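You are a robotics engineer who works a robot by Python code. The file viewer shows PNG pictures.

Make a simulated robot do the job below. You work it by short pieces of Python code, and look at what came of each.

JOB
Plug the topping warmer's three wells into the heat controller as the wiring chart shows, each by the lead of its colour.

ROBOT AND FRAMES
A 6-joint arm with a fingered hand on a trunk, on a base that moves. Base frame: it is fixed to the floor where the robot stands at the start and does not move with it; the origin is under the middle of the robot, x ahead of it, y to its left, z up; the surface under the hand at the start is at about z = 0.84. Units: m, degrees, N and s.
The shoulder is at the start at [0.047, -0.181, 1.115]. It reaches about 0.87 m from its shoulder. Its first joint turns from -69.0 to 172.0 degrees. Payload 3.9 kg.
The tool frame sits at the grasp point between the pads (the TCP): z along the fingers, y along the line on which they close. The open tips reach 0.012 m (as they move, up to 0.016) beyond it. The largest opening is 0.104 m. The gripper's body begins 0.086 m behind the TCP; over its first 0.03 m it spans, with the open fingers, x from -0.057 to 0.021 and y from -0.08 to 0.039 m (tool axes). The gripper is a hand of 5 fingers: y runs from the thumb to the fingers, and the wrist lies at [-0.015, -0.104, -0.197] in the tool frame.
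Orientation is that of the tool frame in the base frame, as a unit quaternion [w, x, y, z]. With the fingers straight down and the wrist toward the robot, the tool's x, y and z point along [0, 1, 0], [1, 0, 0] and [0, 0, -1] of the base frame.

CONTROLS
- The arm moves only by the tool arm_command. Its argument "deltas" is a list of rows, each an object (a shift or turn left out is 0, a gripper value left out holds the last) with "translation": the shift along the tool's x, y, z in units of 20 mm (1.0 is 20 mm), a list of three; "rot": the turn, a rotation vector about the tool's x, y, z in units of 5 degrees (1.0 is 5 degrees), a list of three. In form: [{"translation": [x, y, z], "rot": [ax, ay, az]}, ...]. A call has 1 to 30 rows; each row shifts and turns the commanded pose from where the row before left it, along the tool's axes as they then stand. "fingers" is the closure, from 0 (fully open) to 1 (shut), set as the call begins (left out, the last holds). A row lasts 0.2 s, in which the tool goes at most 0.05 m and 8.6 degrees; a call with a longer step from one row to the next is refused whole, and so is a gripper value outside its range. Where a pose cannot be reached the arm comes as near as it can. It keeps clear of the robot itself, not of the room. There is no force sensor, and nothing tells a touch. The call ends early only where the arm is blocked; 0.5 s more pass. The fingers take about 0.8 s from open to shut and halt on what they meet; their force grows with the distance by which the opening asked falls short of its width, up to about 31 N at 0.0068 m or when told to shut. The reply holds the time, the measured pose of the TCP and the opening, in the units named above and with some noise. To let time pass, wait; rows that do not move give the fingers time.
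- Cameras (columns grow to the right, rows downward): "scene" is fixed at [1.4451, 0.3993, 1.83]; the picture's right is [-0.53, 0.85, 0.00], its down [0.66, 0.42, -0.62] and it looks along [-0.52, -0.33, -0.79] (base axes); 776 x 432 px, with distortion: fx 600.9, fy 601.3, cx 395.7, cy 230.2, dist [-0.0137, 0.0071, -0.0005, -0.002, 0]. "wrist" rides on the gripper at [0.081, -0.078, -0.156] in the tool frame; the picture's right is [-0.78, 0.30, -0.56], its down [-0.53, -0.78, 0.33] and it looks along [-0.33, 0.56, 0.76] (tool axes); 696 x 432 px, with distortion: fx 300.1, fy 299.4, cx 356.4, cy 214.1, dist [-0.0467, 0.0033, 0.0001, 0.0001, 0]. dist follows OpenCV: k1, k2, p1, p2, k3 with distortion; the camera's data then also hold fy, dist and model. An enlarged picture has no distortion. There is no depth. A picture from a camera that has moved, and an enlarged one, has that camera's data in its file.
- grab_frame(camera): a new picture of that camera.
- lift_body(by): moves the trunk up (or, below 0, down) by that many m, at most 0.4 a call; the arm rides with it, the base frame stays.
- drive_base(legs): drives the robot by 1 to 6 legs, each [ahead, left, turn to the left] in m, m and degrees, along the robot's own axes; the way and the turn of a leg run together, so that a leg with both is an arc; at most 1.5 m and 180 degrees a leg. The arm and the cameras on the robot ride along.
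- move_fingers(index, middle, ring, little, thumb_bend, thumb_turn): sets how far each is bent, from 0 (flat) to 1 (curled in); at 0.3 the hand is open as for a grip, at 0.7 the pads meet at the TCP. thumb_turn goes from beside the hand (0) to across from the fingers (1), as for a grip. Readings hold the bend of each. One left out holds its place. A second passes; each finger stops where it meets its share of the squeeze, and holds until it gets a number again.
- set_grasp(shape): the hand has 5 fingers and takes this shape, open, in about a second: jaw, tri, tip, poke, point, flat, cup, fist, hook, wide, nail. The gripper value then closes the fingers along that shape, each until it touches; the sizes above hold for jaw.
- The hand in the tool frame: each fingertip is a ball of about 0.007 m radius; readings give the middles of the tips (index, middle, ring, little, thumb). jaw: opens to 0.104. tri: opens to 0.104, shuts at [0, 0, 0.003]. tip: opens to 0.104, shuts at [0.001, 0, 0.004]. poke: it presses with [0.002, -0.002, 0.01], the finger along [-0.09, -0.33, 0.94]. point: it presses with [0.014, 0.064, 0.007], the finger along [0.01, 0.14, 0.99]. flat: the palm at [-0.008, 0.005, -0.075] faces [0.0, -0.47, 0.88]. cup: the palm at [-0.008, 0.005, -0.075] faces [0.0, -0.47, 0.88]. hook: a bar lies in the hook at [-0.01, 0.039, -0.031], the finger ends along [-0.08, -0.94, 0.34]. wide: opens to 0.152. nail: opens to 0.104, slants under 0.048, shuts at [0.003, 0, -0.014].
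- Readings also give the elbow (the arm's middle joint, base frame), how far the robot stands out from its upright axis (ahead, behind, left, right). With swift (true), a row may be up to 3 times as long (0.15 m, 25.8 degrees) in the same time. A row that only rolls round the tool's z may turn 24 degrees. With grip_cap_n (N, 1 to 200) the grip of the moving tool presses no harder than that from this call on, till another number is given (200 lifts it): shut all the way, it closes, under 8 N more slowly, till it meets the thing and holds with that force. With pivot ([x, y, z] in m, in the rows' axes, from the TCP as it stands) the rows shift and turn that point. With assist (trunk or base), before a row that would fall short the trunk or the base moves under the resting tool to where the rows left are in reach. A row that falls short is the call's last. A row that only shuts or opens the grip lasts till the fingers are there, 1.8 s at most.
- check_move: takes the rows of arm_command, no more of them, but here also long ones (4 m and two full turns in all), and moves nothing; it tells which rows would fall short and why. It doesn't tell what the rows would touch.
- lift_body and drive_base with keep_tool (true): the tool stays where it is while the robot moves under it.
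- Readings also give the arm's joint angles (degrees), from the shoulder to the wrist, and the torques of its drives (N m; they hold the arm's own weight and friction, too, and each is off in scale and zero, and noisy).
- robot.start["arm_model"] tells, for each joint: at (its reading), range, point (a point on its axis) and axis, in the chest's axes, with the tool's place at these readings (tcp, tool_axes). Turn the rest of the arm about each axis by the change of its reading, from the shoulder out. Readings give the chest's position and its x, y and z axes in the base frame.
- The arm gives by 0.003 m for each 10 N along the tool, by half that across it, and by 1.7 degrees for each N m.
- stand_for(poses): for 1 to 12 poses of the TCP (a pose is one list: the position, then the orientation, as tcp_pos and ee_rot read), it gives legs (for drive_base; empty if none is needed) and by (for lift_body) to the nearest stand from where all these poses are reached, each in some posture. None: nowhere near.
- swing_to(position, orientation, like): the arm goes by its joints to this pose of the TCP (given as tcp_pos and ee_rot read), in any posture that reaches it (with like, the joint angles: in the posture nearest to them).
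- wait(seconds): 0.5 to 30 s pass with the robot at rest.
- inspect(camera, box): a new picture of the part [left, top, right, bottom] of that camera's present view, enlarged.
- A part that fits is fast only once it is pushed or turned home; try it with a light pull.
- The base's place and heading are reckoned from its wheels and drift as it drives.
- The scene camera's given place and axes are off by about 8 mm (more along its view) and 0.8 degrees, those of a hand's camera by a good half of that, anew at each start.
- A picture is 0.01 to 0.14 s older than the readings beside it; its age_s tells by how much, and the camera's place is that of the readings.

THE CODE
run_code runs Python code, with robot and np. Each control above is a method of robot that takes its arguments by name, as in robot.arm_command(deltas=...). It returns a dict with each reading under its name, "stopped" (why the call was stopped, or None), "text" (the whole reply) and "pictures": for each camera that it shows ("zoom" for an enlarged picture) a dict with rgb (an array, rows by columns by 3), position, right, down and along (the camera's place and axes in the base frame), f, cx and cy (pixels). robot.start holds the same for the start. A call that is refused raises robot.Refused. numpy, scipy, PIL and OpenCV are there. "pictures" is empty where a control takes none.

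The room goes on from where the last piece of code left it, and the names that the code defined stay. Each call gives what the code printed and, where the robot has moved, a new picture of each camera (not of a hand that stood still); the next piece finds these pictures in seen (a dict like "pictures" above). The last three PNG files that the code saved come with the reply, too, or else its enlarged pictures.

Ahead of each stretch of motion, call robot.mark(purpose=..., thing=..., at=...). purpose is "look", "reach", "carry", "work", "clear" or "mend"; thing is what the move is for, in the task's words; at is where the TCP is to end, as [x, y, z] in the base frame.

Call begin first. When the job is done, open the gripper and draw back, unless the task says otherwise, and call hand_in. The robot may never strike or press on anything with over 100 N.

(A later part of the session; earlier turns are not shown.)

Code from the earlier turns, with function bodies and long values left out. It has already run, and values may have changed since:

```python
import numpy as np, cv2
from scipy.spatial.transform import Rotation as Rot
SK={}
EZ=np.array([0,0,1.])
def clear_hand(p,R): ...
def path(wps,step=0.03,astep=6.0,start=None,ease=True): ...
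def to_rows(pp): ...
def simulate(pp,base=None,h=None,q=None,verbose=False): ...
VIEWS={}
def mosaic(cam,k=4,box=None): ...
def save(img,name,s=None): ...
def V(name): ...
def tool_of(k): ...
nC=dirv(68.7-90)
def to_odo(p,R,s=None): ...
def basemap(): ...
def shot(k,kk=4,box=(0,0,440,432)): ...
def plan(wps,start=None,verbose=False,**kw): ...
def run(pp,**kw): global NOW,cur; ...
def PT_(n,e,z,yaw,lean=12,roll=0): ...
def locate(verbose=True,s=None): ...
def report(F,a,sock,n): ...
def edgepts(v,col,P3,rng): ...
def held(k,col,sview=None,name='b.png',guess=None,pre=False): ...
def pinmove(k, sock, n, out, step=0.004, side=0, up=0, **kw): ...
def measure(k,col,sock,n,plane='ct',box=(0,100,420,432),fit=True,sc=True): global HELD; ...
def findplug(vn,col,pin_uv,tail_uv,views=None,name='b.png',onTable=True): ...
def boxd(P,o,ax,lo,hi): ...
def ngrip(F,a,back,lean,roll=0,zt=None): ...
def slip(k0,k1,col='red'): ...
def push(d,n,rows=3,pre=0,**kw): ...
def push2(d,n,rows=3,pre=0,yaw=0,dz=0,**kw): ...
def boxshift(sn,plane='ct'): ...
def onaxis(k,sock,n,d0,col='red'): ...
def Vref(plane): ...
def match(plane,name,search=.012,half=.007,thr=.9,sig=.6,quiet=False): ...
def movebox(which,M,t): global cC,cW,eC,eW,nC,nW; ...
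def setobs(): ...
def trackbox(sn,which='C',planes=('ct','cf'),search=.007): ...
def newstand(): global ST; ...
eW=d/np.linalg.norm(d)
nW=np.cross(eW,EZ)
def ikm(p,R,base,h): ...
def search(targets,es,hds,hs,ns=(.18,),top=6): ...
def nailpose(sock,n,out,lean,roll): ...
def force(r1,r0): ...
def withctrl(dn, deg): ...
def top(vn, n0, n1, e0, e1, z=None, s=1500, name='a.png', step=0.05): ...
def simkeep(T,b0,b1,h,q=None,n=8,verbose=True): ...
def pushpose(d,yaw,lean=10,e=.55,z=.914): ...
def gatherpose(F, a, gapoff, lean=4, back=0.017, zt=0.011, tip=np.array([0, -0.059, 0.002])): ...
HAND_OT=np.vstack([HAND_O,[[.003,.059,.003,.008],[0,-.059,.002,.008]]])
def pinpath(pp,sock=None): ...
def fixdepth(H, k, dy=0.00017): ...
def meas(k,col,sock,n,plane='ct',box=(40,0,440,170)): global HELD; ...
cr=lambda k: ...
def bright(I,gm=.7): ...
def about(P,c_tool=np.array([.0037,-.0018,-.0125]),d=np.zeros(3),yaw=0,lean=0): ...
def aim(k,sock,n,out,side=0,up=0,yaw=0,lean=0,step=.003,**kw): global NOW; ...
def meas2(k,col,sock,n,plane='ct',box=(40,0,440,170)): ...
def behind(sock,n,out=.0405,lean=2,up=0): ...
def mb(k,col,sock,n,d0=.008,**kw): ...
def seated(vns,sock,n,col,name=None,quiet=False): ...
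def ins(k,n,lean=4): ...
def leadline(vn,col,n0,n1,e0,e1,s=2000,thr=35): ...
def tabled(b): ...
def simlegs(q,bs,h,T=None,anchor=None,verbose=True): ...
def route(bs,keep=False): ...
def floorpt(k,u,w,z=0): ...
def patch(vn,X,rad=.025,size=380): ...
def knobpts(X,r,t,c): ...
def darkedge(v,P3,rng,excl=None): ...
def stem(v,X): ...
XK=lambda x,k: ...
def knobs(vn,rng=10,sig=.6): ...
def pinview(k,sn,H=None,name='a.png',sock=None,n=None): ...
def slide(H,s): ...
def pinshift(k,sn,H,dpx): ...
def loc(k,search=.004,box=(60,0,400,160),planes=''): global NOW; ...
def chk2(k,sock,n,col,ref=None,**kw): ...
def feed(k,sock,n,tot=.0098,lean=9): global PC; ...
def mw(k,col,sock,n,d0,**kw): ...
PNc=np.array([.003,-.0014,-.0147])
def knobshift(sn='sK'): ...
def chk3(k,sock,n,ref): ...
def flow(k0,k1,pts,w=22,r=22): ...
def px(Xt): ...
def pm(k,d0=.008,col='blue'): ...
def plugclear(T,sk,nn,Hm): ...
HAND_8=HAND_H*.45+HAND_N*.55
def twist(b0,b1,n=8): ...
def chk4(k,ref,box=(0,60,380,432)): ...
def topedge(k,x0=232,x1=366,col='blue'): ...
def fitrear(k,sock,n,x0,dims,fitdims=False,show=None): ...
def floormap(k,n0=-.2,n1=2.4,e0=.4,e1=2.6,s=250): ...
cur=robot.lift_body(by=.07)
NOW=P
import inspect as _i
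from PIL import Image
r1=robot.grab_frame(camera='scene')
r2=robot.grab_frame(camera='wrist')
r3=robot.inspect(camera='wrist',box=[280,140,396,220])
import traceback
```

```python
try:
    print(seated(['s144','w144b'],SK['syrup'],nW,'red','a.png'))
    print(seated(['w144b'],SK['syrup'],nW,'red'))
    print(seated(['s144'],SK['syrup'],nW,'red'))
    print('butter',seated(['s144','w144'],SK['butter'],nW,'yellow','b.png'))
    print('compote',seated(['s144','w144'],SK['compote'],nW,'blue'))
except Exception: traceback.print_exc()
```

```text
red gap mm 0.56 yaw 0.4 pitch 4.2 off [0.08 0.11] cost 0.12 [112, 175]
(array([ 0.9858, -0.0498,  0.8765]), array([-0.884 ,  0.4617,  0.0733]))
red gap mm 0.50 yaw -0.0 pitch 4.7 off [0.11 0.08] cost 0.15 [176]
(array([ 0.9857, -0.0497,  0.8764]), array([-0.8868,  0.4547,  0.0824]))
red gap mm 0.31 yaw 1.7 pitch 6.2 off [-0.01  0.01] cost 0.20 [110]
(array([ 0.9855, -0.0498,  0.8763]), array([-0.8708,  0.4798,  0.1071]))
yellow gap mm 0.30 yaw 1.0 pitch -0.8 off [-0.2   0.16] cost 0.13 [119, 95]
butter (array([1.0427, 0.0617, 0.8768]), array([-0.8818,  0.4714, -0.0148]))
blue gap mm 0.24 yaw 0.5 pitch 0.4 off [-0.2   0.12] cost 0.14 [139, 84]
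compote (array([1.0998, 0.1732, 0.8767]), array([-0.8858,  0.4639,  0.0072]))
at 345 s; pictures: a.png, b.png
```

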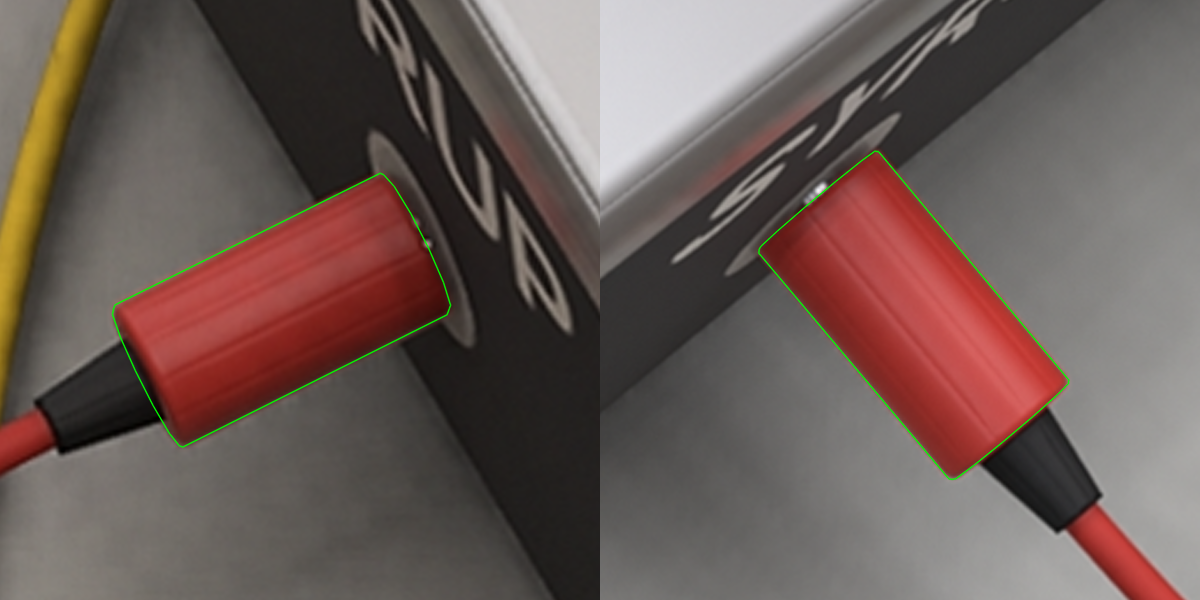

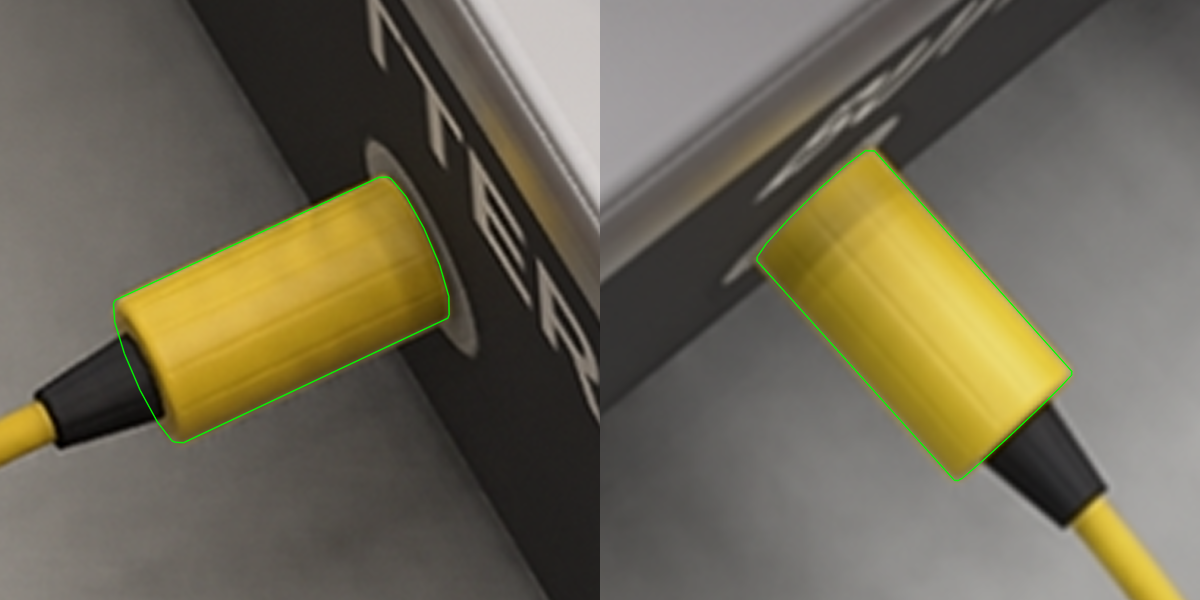

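```python
import linecache
sock,n=SK['syrup'],nW
for k,sk in (('w141','syrup'),('w142','syrup'),('w143','syrup'),('w99','compote'),('w100','compote'),('w101','compote'),('w102','compote'),('w83','butter'),('w84','butter'),('w85','butter')):
    P=tool_of(k);d=P[0]+P[1]@PNc-SK[sk];print(k,np.round([d@n*1000,d@eW*1000,d[2]*1000],2))
save(bright(np.vstack([np.hstack([cr('w141b'),cr('w142b'),cr('w143b')]),np.hstack([cr('w99b'),cr('w100b'),cr('w101b')])])),'a.png')
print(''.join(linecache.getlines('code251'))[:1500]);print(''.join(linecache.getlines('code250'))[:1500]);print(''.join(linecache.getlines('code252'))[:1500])
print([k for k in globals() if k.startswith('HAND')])
```

```text
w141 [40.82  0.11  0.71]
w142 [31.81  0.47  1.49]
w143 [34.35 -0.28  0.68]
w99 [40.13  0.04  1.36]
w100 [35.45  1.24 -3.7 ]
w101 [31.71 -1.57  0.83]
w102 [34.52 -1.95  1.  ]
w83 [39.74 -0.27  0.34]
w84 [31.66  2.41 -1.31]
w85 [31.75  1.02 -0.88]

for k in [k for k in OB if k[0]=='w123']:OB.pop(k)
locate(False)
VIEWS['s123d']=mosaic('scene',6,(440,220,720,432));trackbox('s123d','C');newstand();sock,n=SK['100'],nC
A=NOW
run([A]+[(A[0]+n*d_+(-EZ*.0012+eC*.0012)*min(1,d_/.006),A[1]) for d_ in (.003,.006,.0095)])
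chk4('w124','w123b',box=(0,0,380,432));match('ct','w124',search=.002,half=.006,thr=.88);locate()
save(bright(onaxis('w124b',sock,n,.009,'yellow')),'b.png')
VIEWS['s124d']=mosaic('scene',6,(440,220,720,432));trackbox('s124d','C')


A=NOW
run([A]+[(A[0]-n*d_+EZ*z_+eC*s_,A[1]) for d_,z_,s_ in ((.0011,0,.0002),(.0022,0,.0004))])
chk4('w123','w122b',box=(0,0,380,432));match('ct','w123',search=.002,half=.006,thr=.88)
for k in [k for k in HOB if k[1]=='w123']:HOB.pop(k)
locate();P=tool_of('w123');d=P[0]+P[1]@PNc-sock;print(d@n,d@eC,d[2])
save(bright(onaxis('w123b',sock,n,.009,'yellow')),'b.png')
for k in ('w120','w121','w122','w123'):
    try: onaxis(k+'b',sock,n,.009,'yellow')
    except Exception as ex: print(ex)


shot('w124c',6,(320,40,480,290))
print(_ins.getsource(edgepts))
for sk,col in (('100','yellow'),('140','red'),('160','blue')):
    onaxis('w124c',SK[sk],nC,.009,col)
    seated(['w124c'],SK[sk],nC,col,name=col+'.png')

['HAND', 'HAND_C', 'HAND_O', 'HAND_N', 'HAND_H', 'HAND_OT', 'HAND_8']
at 345 s; pictures: a.png
```

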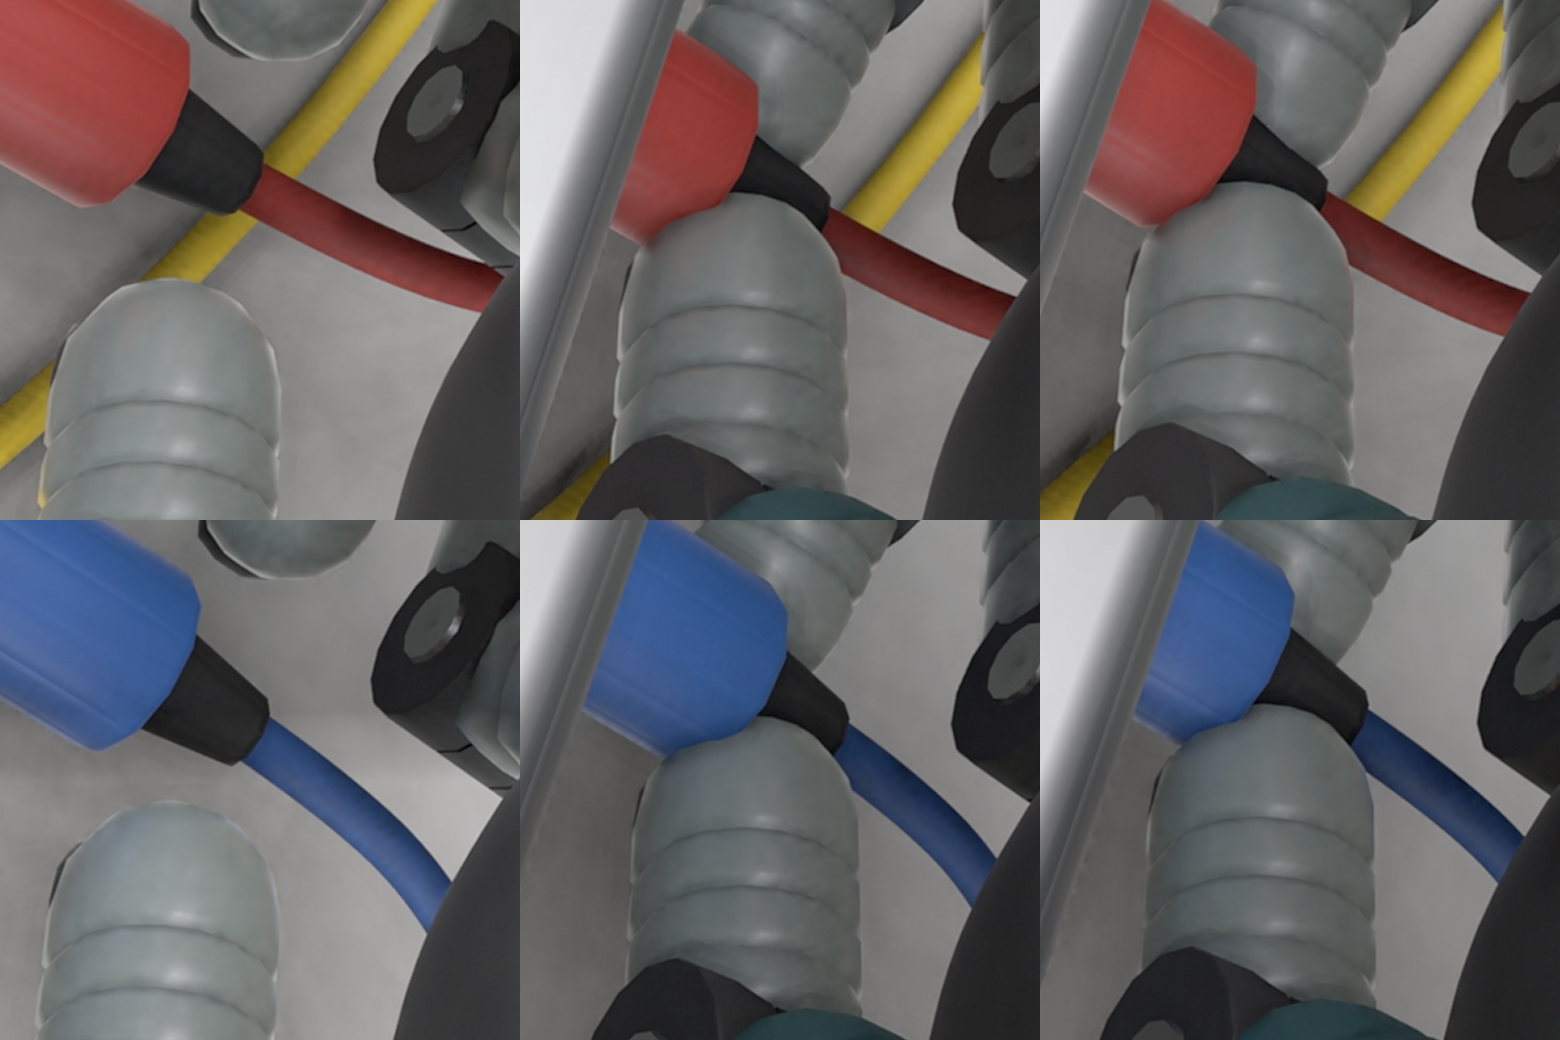

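```python
sock,n=SK['syrup'],nW
P=tool_of('w144');print('NOW vs seen mm',(P[0]-NOW[0])*1000,np.degrees(Rot.from_matrix(P[1]@NOW[1].T).as_rotvec()))
Tb=behind(sock,n,.0415,3,up=-.002)
for nm in ('HAND_8','HAND_OT','HAND_H','HAND_N'):
    HAND=globals()[nm];print(nm,clear_hand(*Tb),plugclear(Tb,'syrup',n,HAND),plugclear(Tb,'butter',n,HAND))
HAND=HAND_8
pp=plan([(Tb[0]+n*.008+EZ*.085-eW*.02,Tb[1],.035),(Tb[0]+n*.002+EZ*.03,Tb[1],.025),(Tb[0]+EZ*.008,Tb[1],.012),(Tb[0],Tb[1],.007)],verbose=True)
print([plugclear(T,'syrup',n,HAND) for T in pp])
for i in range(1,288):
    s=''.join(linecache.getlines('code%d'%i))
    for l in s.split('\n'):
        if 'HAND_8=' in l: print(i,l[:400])
```

```text
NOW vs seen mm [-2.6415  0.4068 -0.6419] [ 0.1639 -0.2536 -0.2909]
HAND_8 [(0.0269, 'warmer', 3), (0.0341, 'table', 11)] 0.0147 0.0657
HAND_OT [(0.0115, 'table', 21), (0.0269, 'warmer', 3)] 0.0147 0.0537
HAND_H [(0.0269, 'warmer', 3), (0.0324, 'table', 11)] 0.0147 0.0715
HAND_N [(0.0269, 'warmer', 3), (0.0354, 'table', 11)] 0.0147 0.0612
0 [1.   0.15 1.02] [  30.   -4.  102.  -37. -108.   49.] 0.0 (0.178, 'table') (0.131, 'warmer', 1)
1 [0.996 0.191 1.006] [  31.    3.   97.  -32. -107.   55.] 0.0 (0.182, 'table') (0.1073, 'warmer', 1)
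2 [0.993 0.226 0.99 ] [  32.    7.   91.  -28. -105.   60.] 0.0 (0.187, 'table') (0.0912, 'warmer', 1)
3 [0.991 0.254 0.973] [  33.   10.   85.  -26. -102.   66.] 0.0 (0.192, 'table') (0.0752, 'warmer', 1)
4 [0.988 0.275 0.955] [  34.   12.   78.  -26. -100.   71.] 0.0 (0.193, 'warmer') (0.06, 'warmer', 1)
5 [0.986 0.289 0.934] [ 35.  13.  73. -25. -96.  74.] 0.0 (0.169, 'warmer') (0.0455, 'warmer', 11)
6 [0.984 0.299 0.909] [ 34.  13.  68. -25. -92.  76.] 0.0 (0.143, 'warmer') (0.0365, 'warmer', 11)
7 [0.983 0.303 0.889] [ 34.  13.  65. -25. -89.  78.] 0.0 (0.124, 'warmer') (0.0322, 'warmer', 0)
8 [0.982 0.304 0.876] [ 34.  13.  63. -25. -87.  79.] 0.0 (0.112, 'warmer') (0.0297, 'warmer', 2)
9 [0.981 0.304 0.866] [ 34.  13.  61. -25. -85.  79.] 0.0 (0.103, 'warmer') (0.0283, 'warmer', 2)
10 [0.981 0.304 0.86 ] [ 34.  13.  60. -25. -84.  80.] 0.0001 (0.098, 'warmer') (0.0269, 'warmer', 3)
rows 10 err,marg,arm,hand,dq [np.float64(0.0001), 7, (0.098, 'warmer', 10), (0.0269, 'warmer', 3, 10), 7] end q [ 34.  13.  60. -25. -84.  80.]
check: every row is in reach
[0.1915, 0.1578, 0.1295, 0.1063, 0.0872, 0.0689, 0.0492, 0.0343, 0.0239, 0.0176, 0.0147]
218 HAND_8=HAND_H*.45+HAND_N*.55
at 345 s; pictures: scene, wrist
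```

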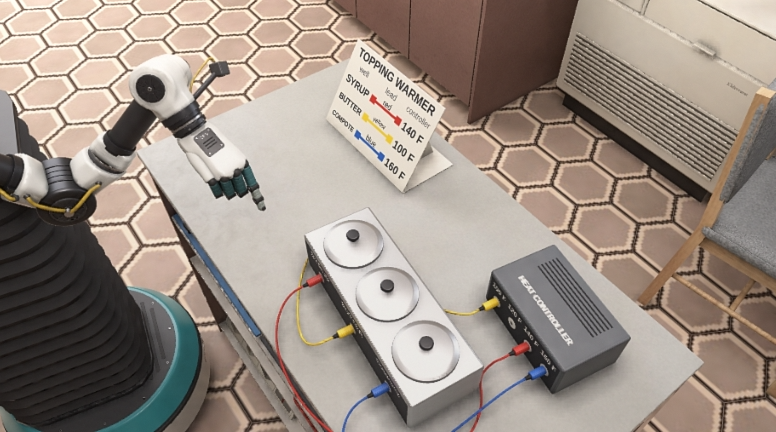

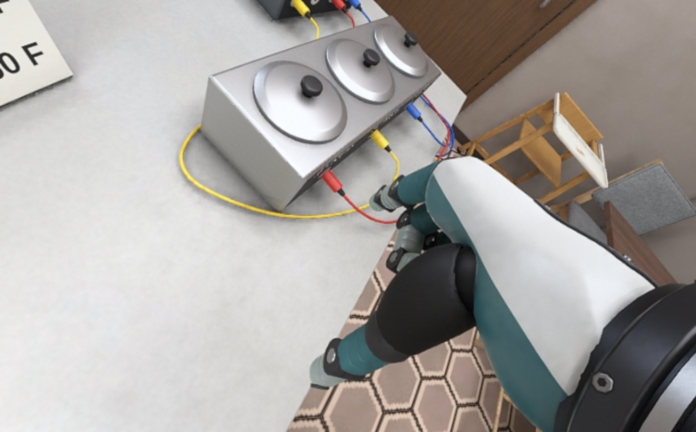

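```python
NOW=P
Tb=behind(sock,n,.0405,3,up=-.0015)
pp=plan([(Tb[0]+n*.008+EZ*.085-eW*.02,Tb[1],.035),(Tb[0]+n*.002+EZ*.03,Tb[1],.025),(Tb[0]+EZ*.008,Tb[1],.012),(Tb[0],Tb[1],.007)])
robot.mark(purpose='mend',thing='red plug in SYRUP, not yet flush',at=to_odo(*Tb)[0].tolist())
run(pp,fingers=.77)
r_free=cur
shot('w145b',6,(290,205,420,340));pm('w145',.0095,'red')
```

```text
rows 10 err,marg,arm,hand,dq [np.float64(0.0001), 8, (0.098, 'warmer', 10), (0.0261, 'warmer', 3, 10), 6] end q [ 34.  13.  60. -25. -84.  80.]
check: every row is in reach
{'stopped': None, 'time_s': 347.8, 'tcp_pos': [1.0383, -0.0853, 0.8618], 'ee_rot': [-0.027, 0.193, 0.981, 0.003], 'opening': 0.0245, 'bend': [0.71, 0.93, 0.95, 0.96, 0.5, 1.0], 'joint angles': [32.8, 12.9, 0.0, 64.0, -24.5, -86.1, 79.3], 'robot x, y, heading': [1.3155, -0.7308, 152.4], 'chest position': [1.3332, -0.7384, 1.2798]}
tips [[0.0017, 0.0185, -0.014], [-0.0086, -0.0037, -0.0475], [-0.0248, -0.0071, -0.0553], [-0.0356, -0.0079, -0.0627], [0.0022, -0.0199, -0.0144]]
torques [11.15, 4.41, -0.21, 7.53, -1.27, 0.04, -0.05]
miss mm [-0.2292  0.5366  0.5768] [-0.1243  0.2328  0.1573]
knobs w145 {'syrup': (19, [-0.32, 0.56], 0.6)}
PNc [41.53 -0.05 -0.86] force [0. 0. 0.]
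w145b depth mm 9.69 side -1.14 132
at 348 s; pictures: scene, wrist, a.png, b.png
```

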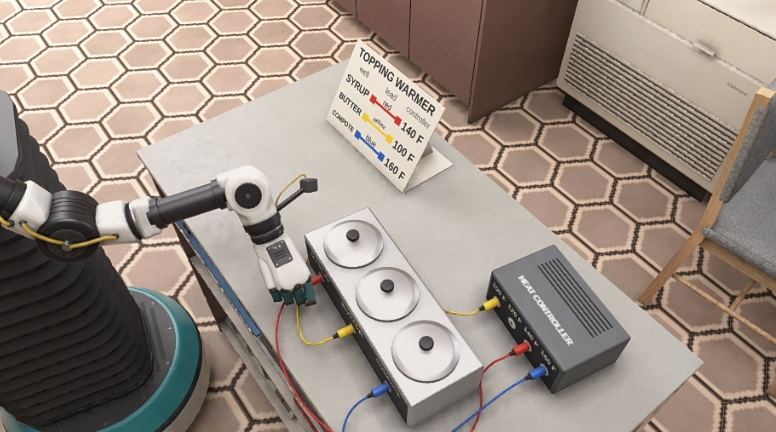

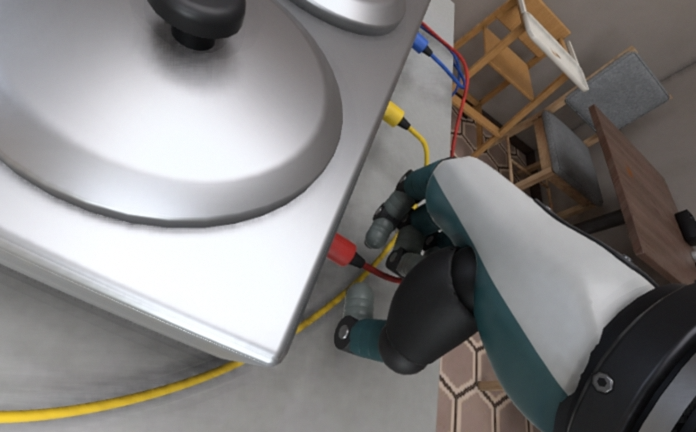

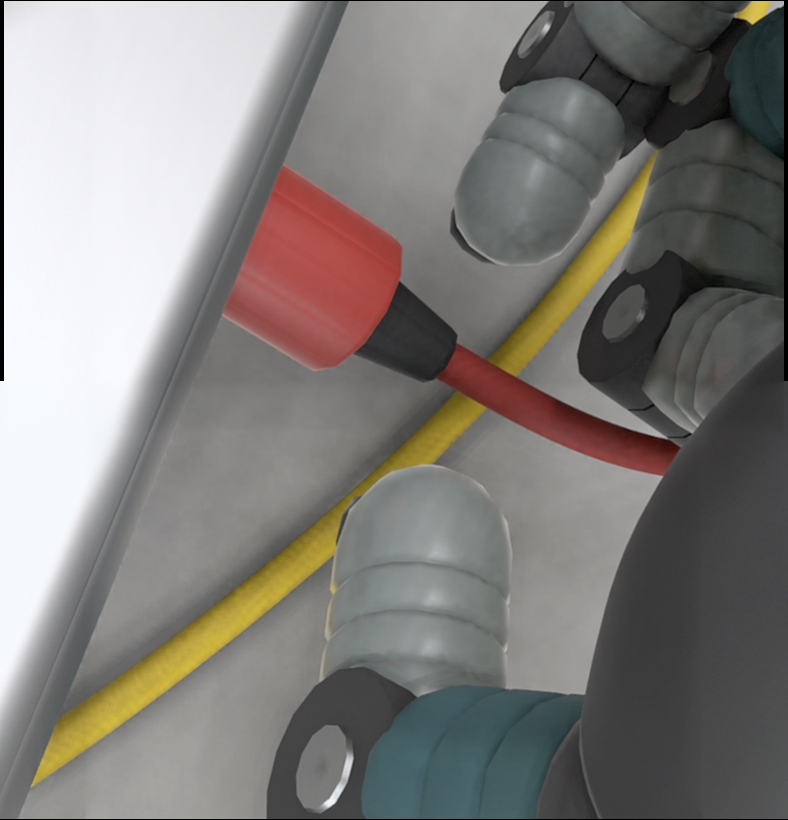

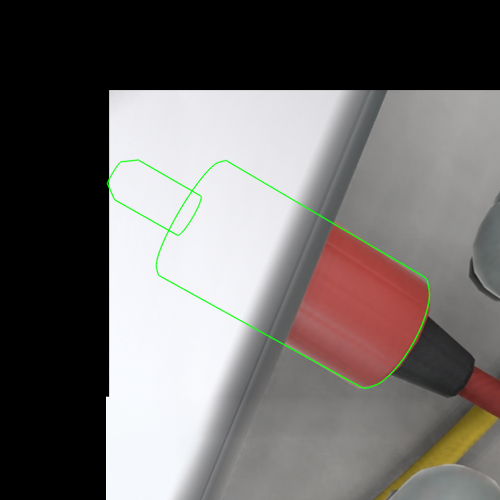

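```python
VIEWS['s145c']=mosaic('scene',6,(262,245,391,317))
I0,_=patch('s145c',sock,.018,600)
A=(NOW[0]-n*.0012-EZ*.0009,NOW[1])
robot.mark(purpose='work',thing='press red plug home in SYRUP',at=to_odo(A[0]-n*.016+EZ*.004,A[1])[0].tolist())
run([NOW,A,A],fingers=1.0,grip_cap_n=6)
r_free=cur
pp=[A]+[(A[0]-n*d_+EZ*z_-eW*s_,A[1]) for d_,z_,s_ in ((.0025,.0008,0),(.0055,.0018,.0001),(.0085,.0026,.0003),(.0115,.0032,.0005),(.014,.0037,.0007),(.016,.0041,.0008))]
run(pp)
shot('w146b',6,(290,205,420,340));pm('w146',.0095,'red')
VIEWS['s146c']=mosaic('scene',6,(262,245,391,317))
I1,_=patch('s146c',sock,.018,600)
save(bright(np.hstack([I0,I1])),'c.png')
```

```text
{'stopped': None, 'time_s': 348.7, 'tcp_pos': [1.0379, -0.0858, 0.8623], 'ee_rot': [-0.027, 0.193, 0.981, 0.003], 'opening': 0.0077, 'bend': [0.75, 0.93, 0.95, 0.96, 0.5, 1.0], 'joint angles': [33.1, 12.8, 0.0, 63.4, -24.6, -85.7, 79.4], 'robot x, y, heading': [1.3155, -0.7308, 152.4], 'chest position': [1.3332, -0.7385, 1.2797]}
tips [[0.0042, 0.0096, -0.0126], [-0.0086, -0.0037, -0.0475], [-0.0248, -0.0071, -0.0553], [-0.0356, -0.0079, -0.0627], [0.0034, -0.0127, -0.015]]
torques [11.12, 5.55, -0.3, 7.88, -1.34, 0.15, -0.01]
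miss mm [ 0.3836 -0.367   1.9845] [-0.1223  0.2339  0.1583]
{'stopped': None, 'time_s': 350.5, 'tcp_pos': [1.0288, -0.0837, 0.8619], 'ee_rot': [-0.025, 0.197, 0.98, 0.003], 'opening': 0.0005, 'bend': [0.75, 1.0, 1.0, 1.0, 1.0, 1.0], 'joint angles': [35.8, 12.1, 0.0, 59.0, -25.7, -84.7, 80.0], 'robot x, y, heading': [1.3156, -0.7308, 152.3], 'chest position': [1.3379, -0.7403, 1.2786]}
tips [[0.0041, 0.006, -0.0126], [-0.0078, -0.0029, -0.0573], [-0.0249, -0.0056, -0.0646], [-0.037, -0.0064, -0.0705], [0.0012, -0.0117, -0.0164]]
torques [16.72, -1.22, -0.79, 11.38, -0.81, 3.18, 0.31]
miss mm [ 6.0898 -4.1118 -2.5086] [-0.1961  0.0201 -0.3147]
knobs w146 {'syrup': (36, [0.04, 0.18], 0.88)}
PNc [31.91 -0.16 -0.43] force [-14.5  -3.4   2.3]
w146b depth mm 8.65 side 0.75 115
at 350 s; pictures: scene, wrist, a.png, b.png, c.png
```

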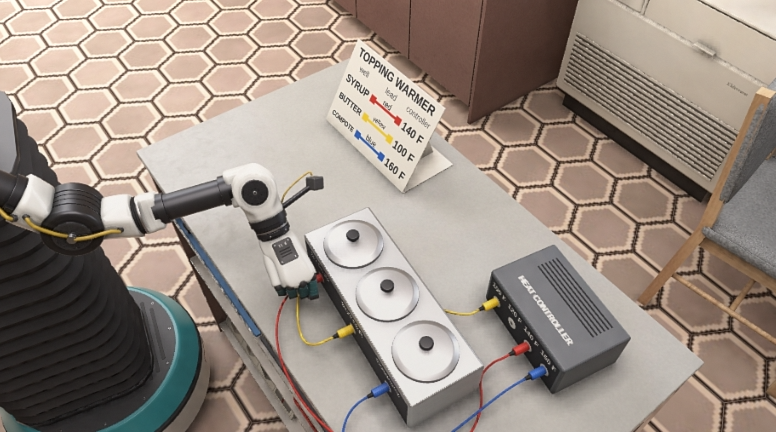

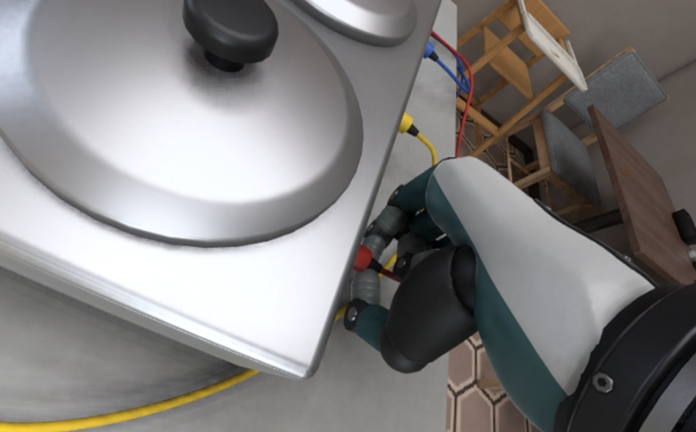

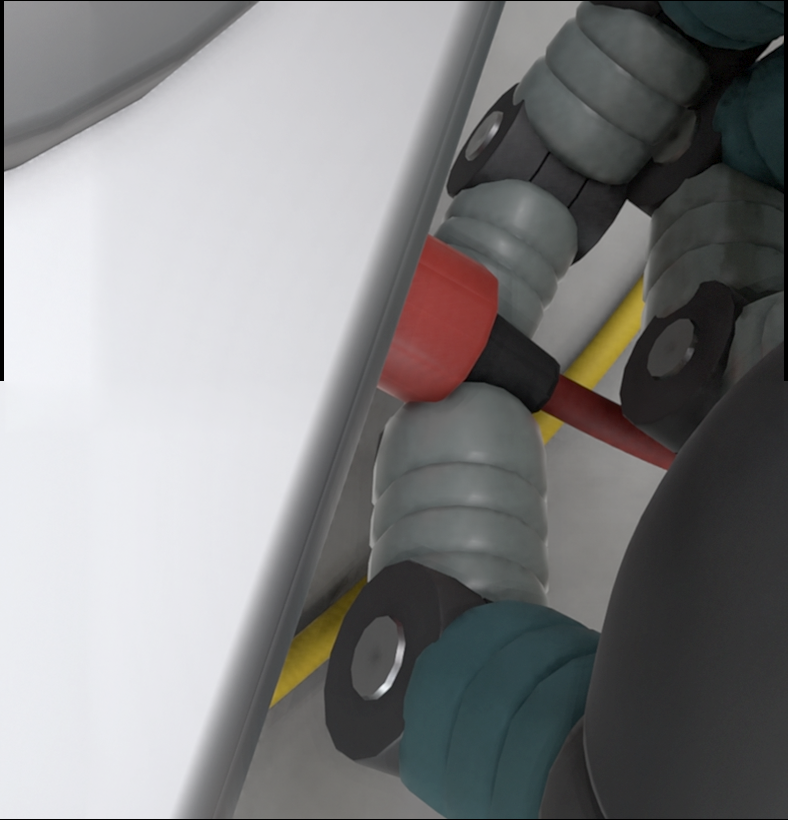

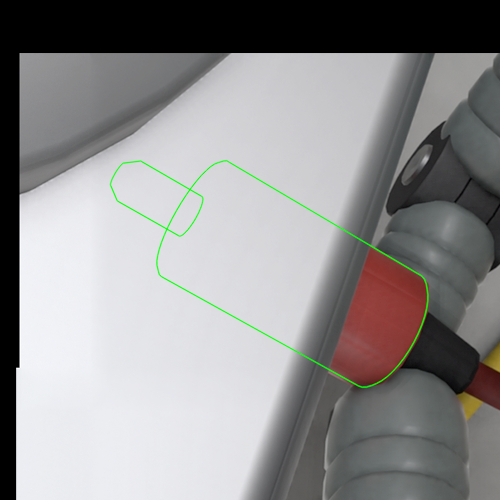

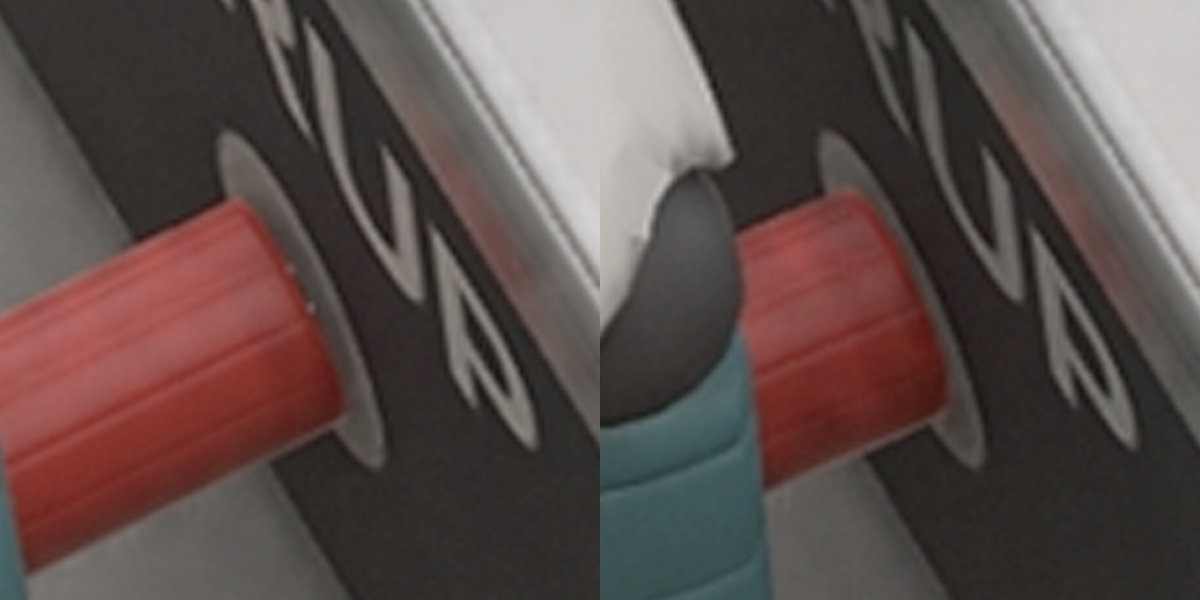

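```python
seated(['s145c','w145b'],sock,n,'red')
seated(['s146c','w146b'],sock,n,'red','a.png')
seated(['s146c'],sock,n,'red')
```

```text
red gap mm 0.38 yaw 0.5 pitch 4.4 off [ 0.01 -0.02] cost 0.25 [82, 156]
red gap mm 0.20 yaw 0.5 pitch -2.5 off [0.14 0.09] cost 0.34 [49, 78]
red gap mm 0.00 yaw 1.0 pitch -0.6 off [-0.02  0.01] cost 0.43 [49]
at 350 s; pictures: a.png
```

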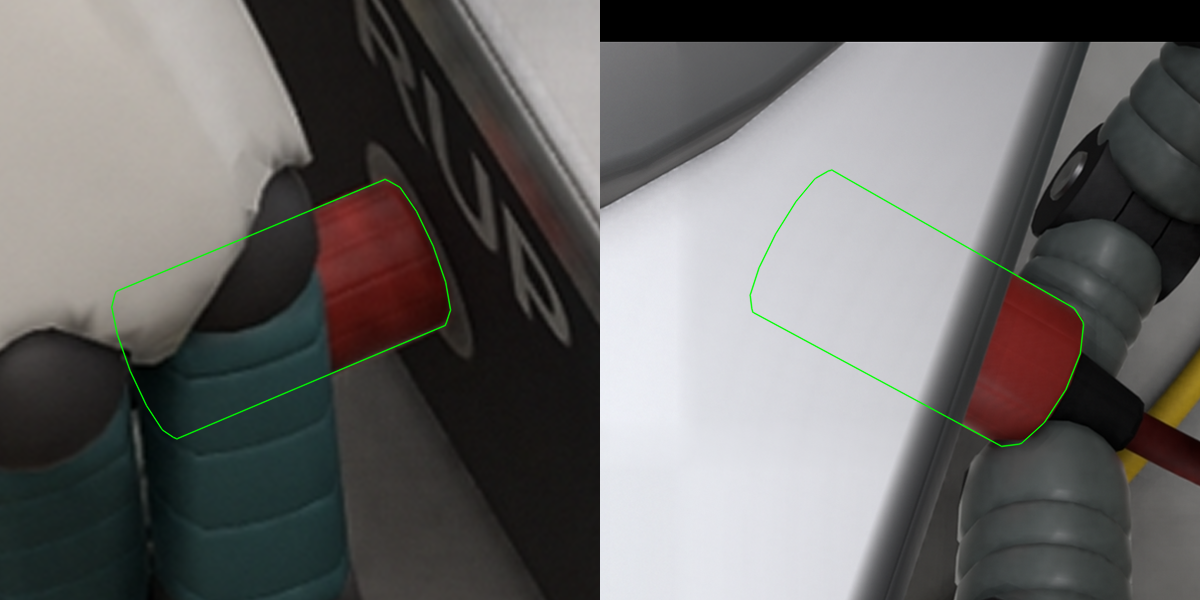

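```python
A=NOW
run([A]+[(A[0]+n*d_+(-EZ*.0033+eW*.0006)*min(1,d_/.007),A[1]) for d_ in (.003,.0065,.0092)])
print('force',force(cur,r_free))
VIEWS['s147c']=mosaic('scene',6,(262,245,391,317))
seated(['s147c'],sock,n,'red')
I1,_=patch('s147c',sock,.018,600)
run([NOW,(NOW[0]+n*.001,NOW[1])],fingers=.77)
shot('w148b',6,(290,205,420,340));pm('w148',.0095,'red')
VIEWS['s148c']=mosaic('scene',6,(262,245,391,317))
I2,_=patch('s148c',sock,.018,600)
seated(['s148c','w148b'],sock,n,'red','b.png')
save(bright(np.hstack([I0,I1,I2])),'c.png')
```

```text
{'stopped': None, 'time_s': 351.4, 'tcp_pos': [1.0307, -0.0834, 0.8613], 'ee_rot': [-0.028, 0.194, 0.981, 0.002], 'opening': 0.0, 'bend': [0.76, 1.0, 1.0, 1.0, 1.0, 1.0], 'joint angles': [34.5, 12.4, 0.0, 60.9, -25.2, -84.8, 79.9], 'robot x, y, heading': [1.3153, -0.7307, 152.4], 'chest position': [1.3349, -0.7369, 1.2794]}
tips [[0.0035, 0.0053, -0.0125], [-0.0078, -0.0029, -0.0573], [-0.0248, -0.0058, -0.0667], [-0.0373, -0.0058, -0.0708], [0.0021, -0.0096, -0.0161]]
torques [12.39, 3.91, -0.05, 8.33, -1.04, 0.76, 0.03]
miss mm [-0.5221 -0.2297  0.1852] [-0.2015  0.3808  0.0562]
force [-3.1 -1.3 -0. ]
red gap mm -0.02 yaw 1.1 pitch 0.8 off [-0.03  0.02] cost 0.40 [55]
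{'stopped': None, 'time_s': 352.1, 'tcp_pos': [1.0293, -0.0837, 0.862], 'ee_rot': [-0.029, 0.193, 0.981, 0.003], 'opening': 0.0212, 'bend': [0.72, 0.95, 0.98, 0.99, 0.5, 1.0], 'joint angles': [34.6, 12.4, 0.0, 61.1, -25.2, -84.9, 79.7], 'robot x, y, heading': [1.3154, -0.7307, 152.4], 'chest position': [1.3333, -0.7372, 1.2788]}
tips [[0.0029, 0.0172, -0.0138], [-0.0079, -0.0039, -0.0505], [-0.0249, -0.0071, -0.0592], [-0.0371, -0.0071, -0.066], [0.0021, -0.0184, -0.0147]]
torques [11.53, 5.08, -0.74, 7.72, -1.22, 0.11, -0.05]
miss mm [-2.8315  0.0425  0.8857] [-0.057   0.4586  0.1662]
knobs w148 {'syrup': (32, [-0.66, 1.04], 0.61)}
PNc [32.52 -0.6  -1.06] force [ 0.1 -1.   0.1]
w148b depth mm 9.06 side 0.32 131
red gap mm 0.12 yaw -0.0 pitch -0.7 off [0.07 0.03] cost 0.29 [50, 91]
at 352 s; pictures: scene, wrist, a.png, b.png, c.png
```

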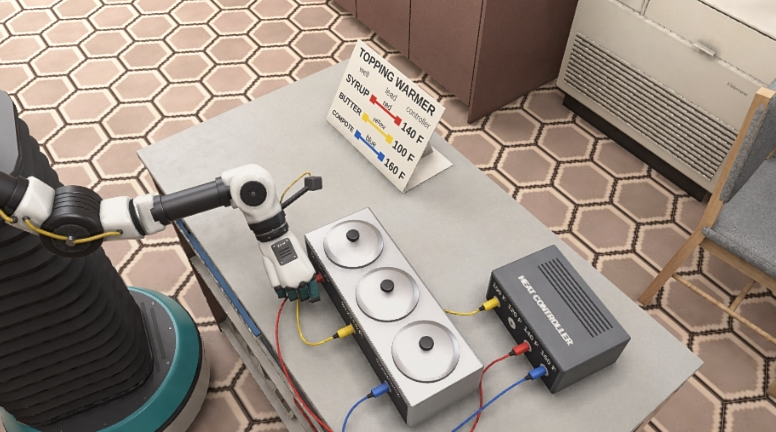

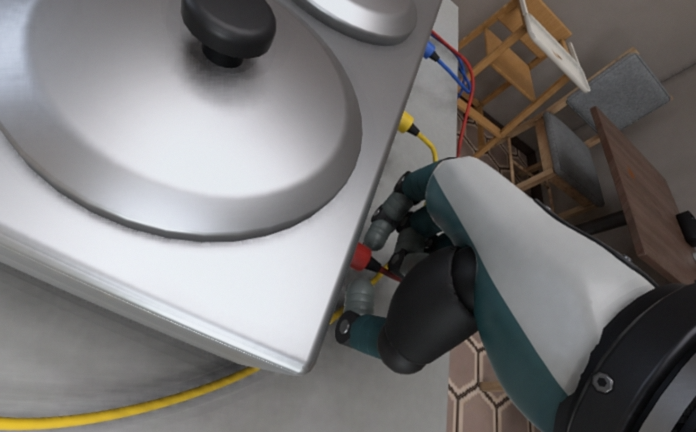

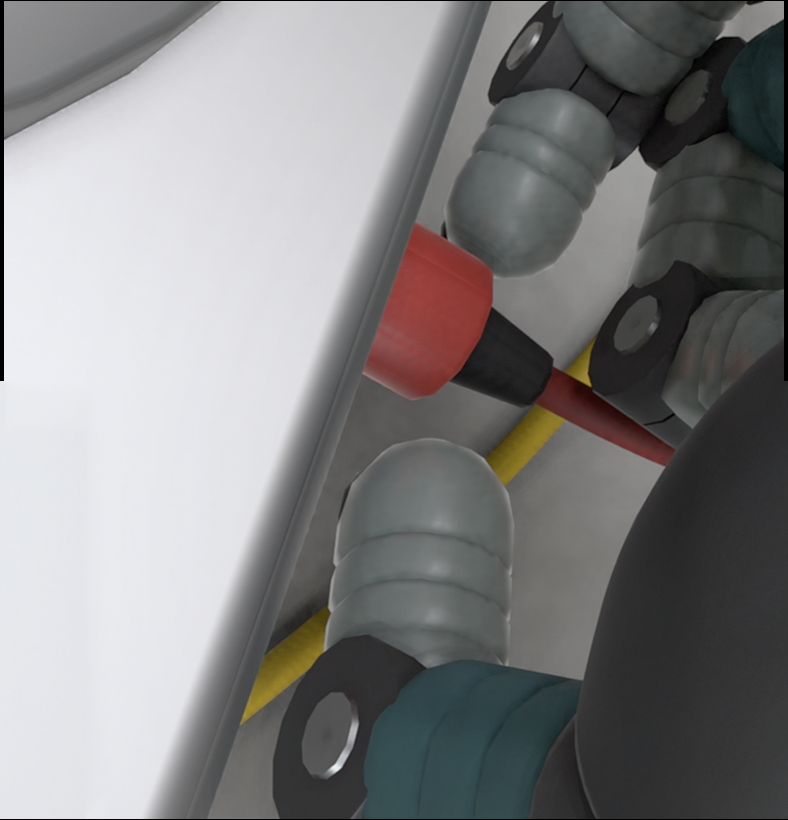

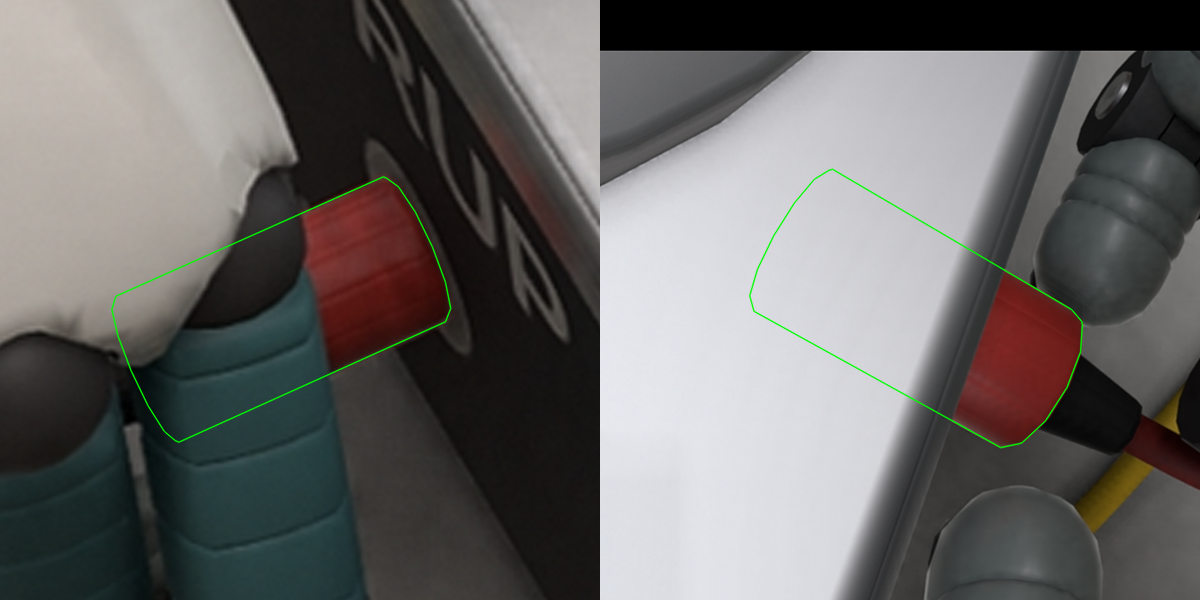

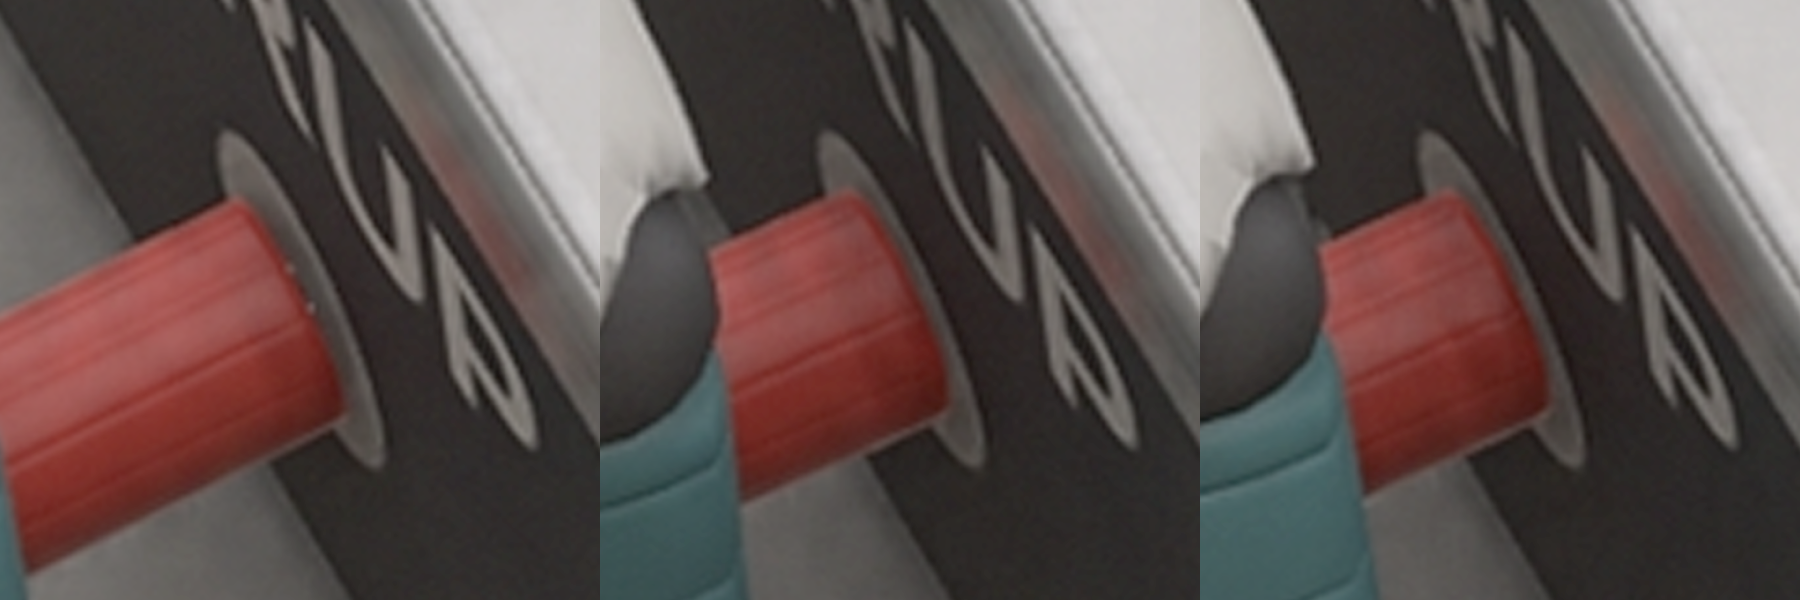

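```python
A=NOW
HAND=HAND_8
p1=path([(A[0]+n*.002+EZ*.012,A[1],.012),(A[0]+n*.004+EZ*.04,A[1],.025)],start=A)
TEnd=PT_(1.0,.17,1.02,165,4)
p2=path([(A[0]+n*.01+EZ*.095-eW*.025,A[1],.035),(TEnd[0],TEnd[1],.038)],start=p1[-1])
simulate(p1,basemap());HAND=HAND_OT;simulate(p2,basemap())
chk=robot.check_move(deltas=to_rows(p1)+to_rows(p2))['text'].split('\n')[0];print(chk)
if 'every row' in chk:
    robot.mark(purpose='clear',thing='red plug in SYRUP',at=to_odo(*TEnd)[0].tolist())
    run(p1,fingers=.68)
    run(p2,fingers=0)
    VIEWS['s149']=mosaic('scene',6,(270,195,660,432));trackbox('s149','C')
    knobs('s149',rng=4)
    ims=[]
    for sk,nn,col in (('syrup',nW,'red'),('butter',nW,'yellow'),('compote',nW,'blue'),('140',nC,'red'),('100',nC,'yellow'),('160',nC,'blue')):
        print(sk,end=' ');seated(['s149'],SK[sk],nn,col)
        I,M=patch('s149',SK[sk]+nn*.008+EZ*.004,.045,480);ims.append(I)
    save(bright(np.vstack([np.hstack(ims[:3]),np.hstack(ims[3:])])),'a.png')
    save(V('s149'),'b.png',.6)
```

```text
rows 3 err,marg,arm,hand,dq [0, 25, (0.095, 'warmer', 0), (0.0194, 'warmer', 3, 0), 3] end q [ 35.  13.  65. -25. -90.  77.]
rows 6 err,marg,arm,hand,dq [0, 5, (0.132, 'warmer', 0), (0.0271, 'warmer', 0, 0), 6] end q [  32.   -1.   98.  -37. -110.   55.]
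every row is in reach
{'stopped': None, 'time_s': 353.4, 'tcp_pos': [1.0341, -0.0853, 0.9024], 'ee_rot': [-0.029, 0.193, 0.981, 0.003], 'opening': 0.033, 'bend': [0.69, 0.93, 0.95, 0.96, 0.5, 1.0], 'joint angles': [34.9, 13.4, 0.0, 68.2, -24.2, -91.5, 76.1], 'robot x, y, heading': [1.3155, -0.7308, 152.4], 'chest position': [1.3335, -0.7371, 1.2787]}
tips [[0.0017, 0.0238, -0.0139], [-0.0081, -0.0048, -0.0466], [-0.0251, -0.0066, -0.056], [-0.036, -0.0082, -0.0614], [0.0022, -0.0246, -0.0151]]
torques [11.7, 5.56, -0.48, 7.34, -1.23, 0.09, -0.06]
miss mm [-1.7157 -0.0591  1.3233] [-0.0556  0.4605  0.1672]
{'stopped': None, 'time_s': 355.1, 'tcp_pos': [1.0203, -0.2221, 1.0232], 'ee_rot': [-0.035, 0.091, 0.995, 0.0], 'opening': 0.0938, 'bend': [0.33, 0.93, 0.95, 0.96, 0.34, 0.97], 'joint angles': [32.6, -1.3, 0.0, 100.1, -37.8, -110.9, 54.1], 'robot x, y, heading': [1.3155, -0.7308, 152.4], 'chest position': [1.3344, -0.7401, 1.2794]}
tips [[0.0002, 0.0534, 0.0044], [-0.0081, -0.0048, -0.0466], [-0.0251, -0.0066, -0.056], [-0.036, -0.0082, -0.0614], [0.0007, -0.0589, 0.0022]]
torques [11.12, 0.6, -0.38, 5.45, -0.86, 0.37, 0.06]
miss mm [-0.0546 -2.371   2.1967] [-0.2874  0.1224 -0.1736]
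C moved mm [-0.  0.] deg 0.00 50 res 0.12
C moved mm [-0.  0.] deg -0.00 50 res 0.13
knobs s149 {'syrup': (57, [0.07, 0.02], 0.12), 'butter': (56, [0.05, 0.05], 0.12), 'compote': (54, [0.15, -0.02], 0.17)}
syrup red gap mm 0.01 yaw 0.6 pitch 0.9 off [-0.03  0.01] cost 0.20 [115]
butter yellow gap mm 0.11 yaw 1.7 pitch 0.5 off [-0.21  0.11] cost 0.21 [122]
compote blue gap mm 0.11 yaw 0.9 pitch 1.5 off [-0.19  0.07] cost 0.19 [139]
140 red gap mm 0.24 yaw -0.0 pitch 0.9 off [-0.15  0.05] cost 0.23 [124]
100 yellow gap mm 0.21 yaw -0.6 pitch 0.5 off [-0.19  0.08] cost 0.23 [122]
160 blue gap mm 0.07 yaw 0.9 pitch 1.7 off [-0.26  0.08] cost 0.21 [135]
at 361 s; pictures: scene, wrist, a.png, b.png
```

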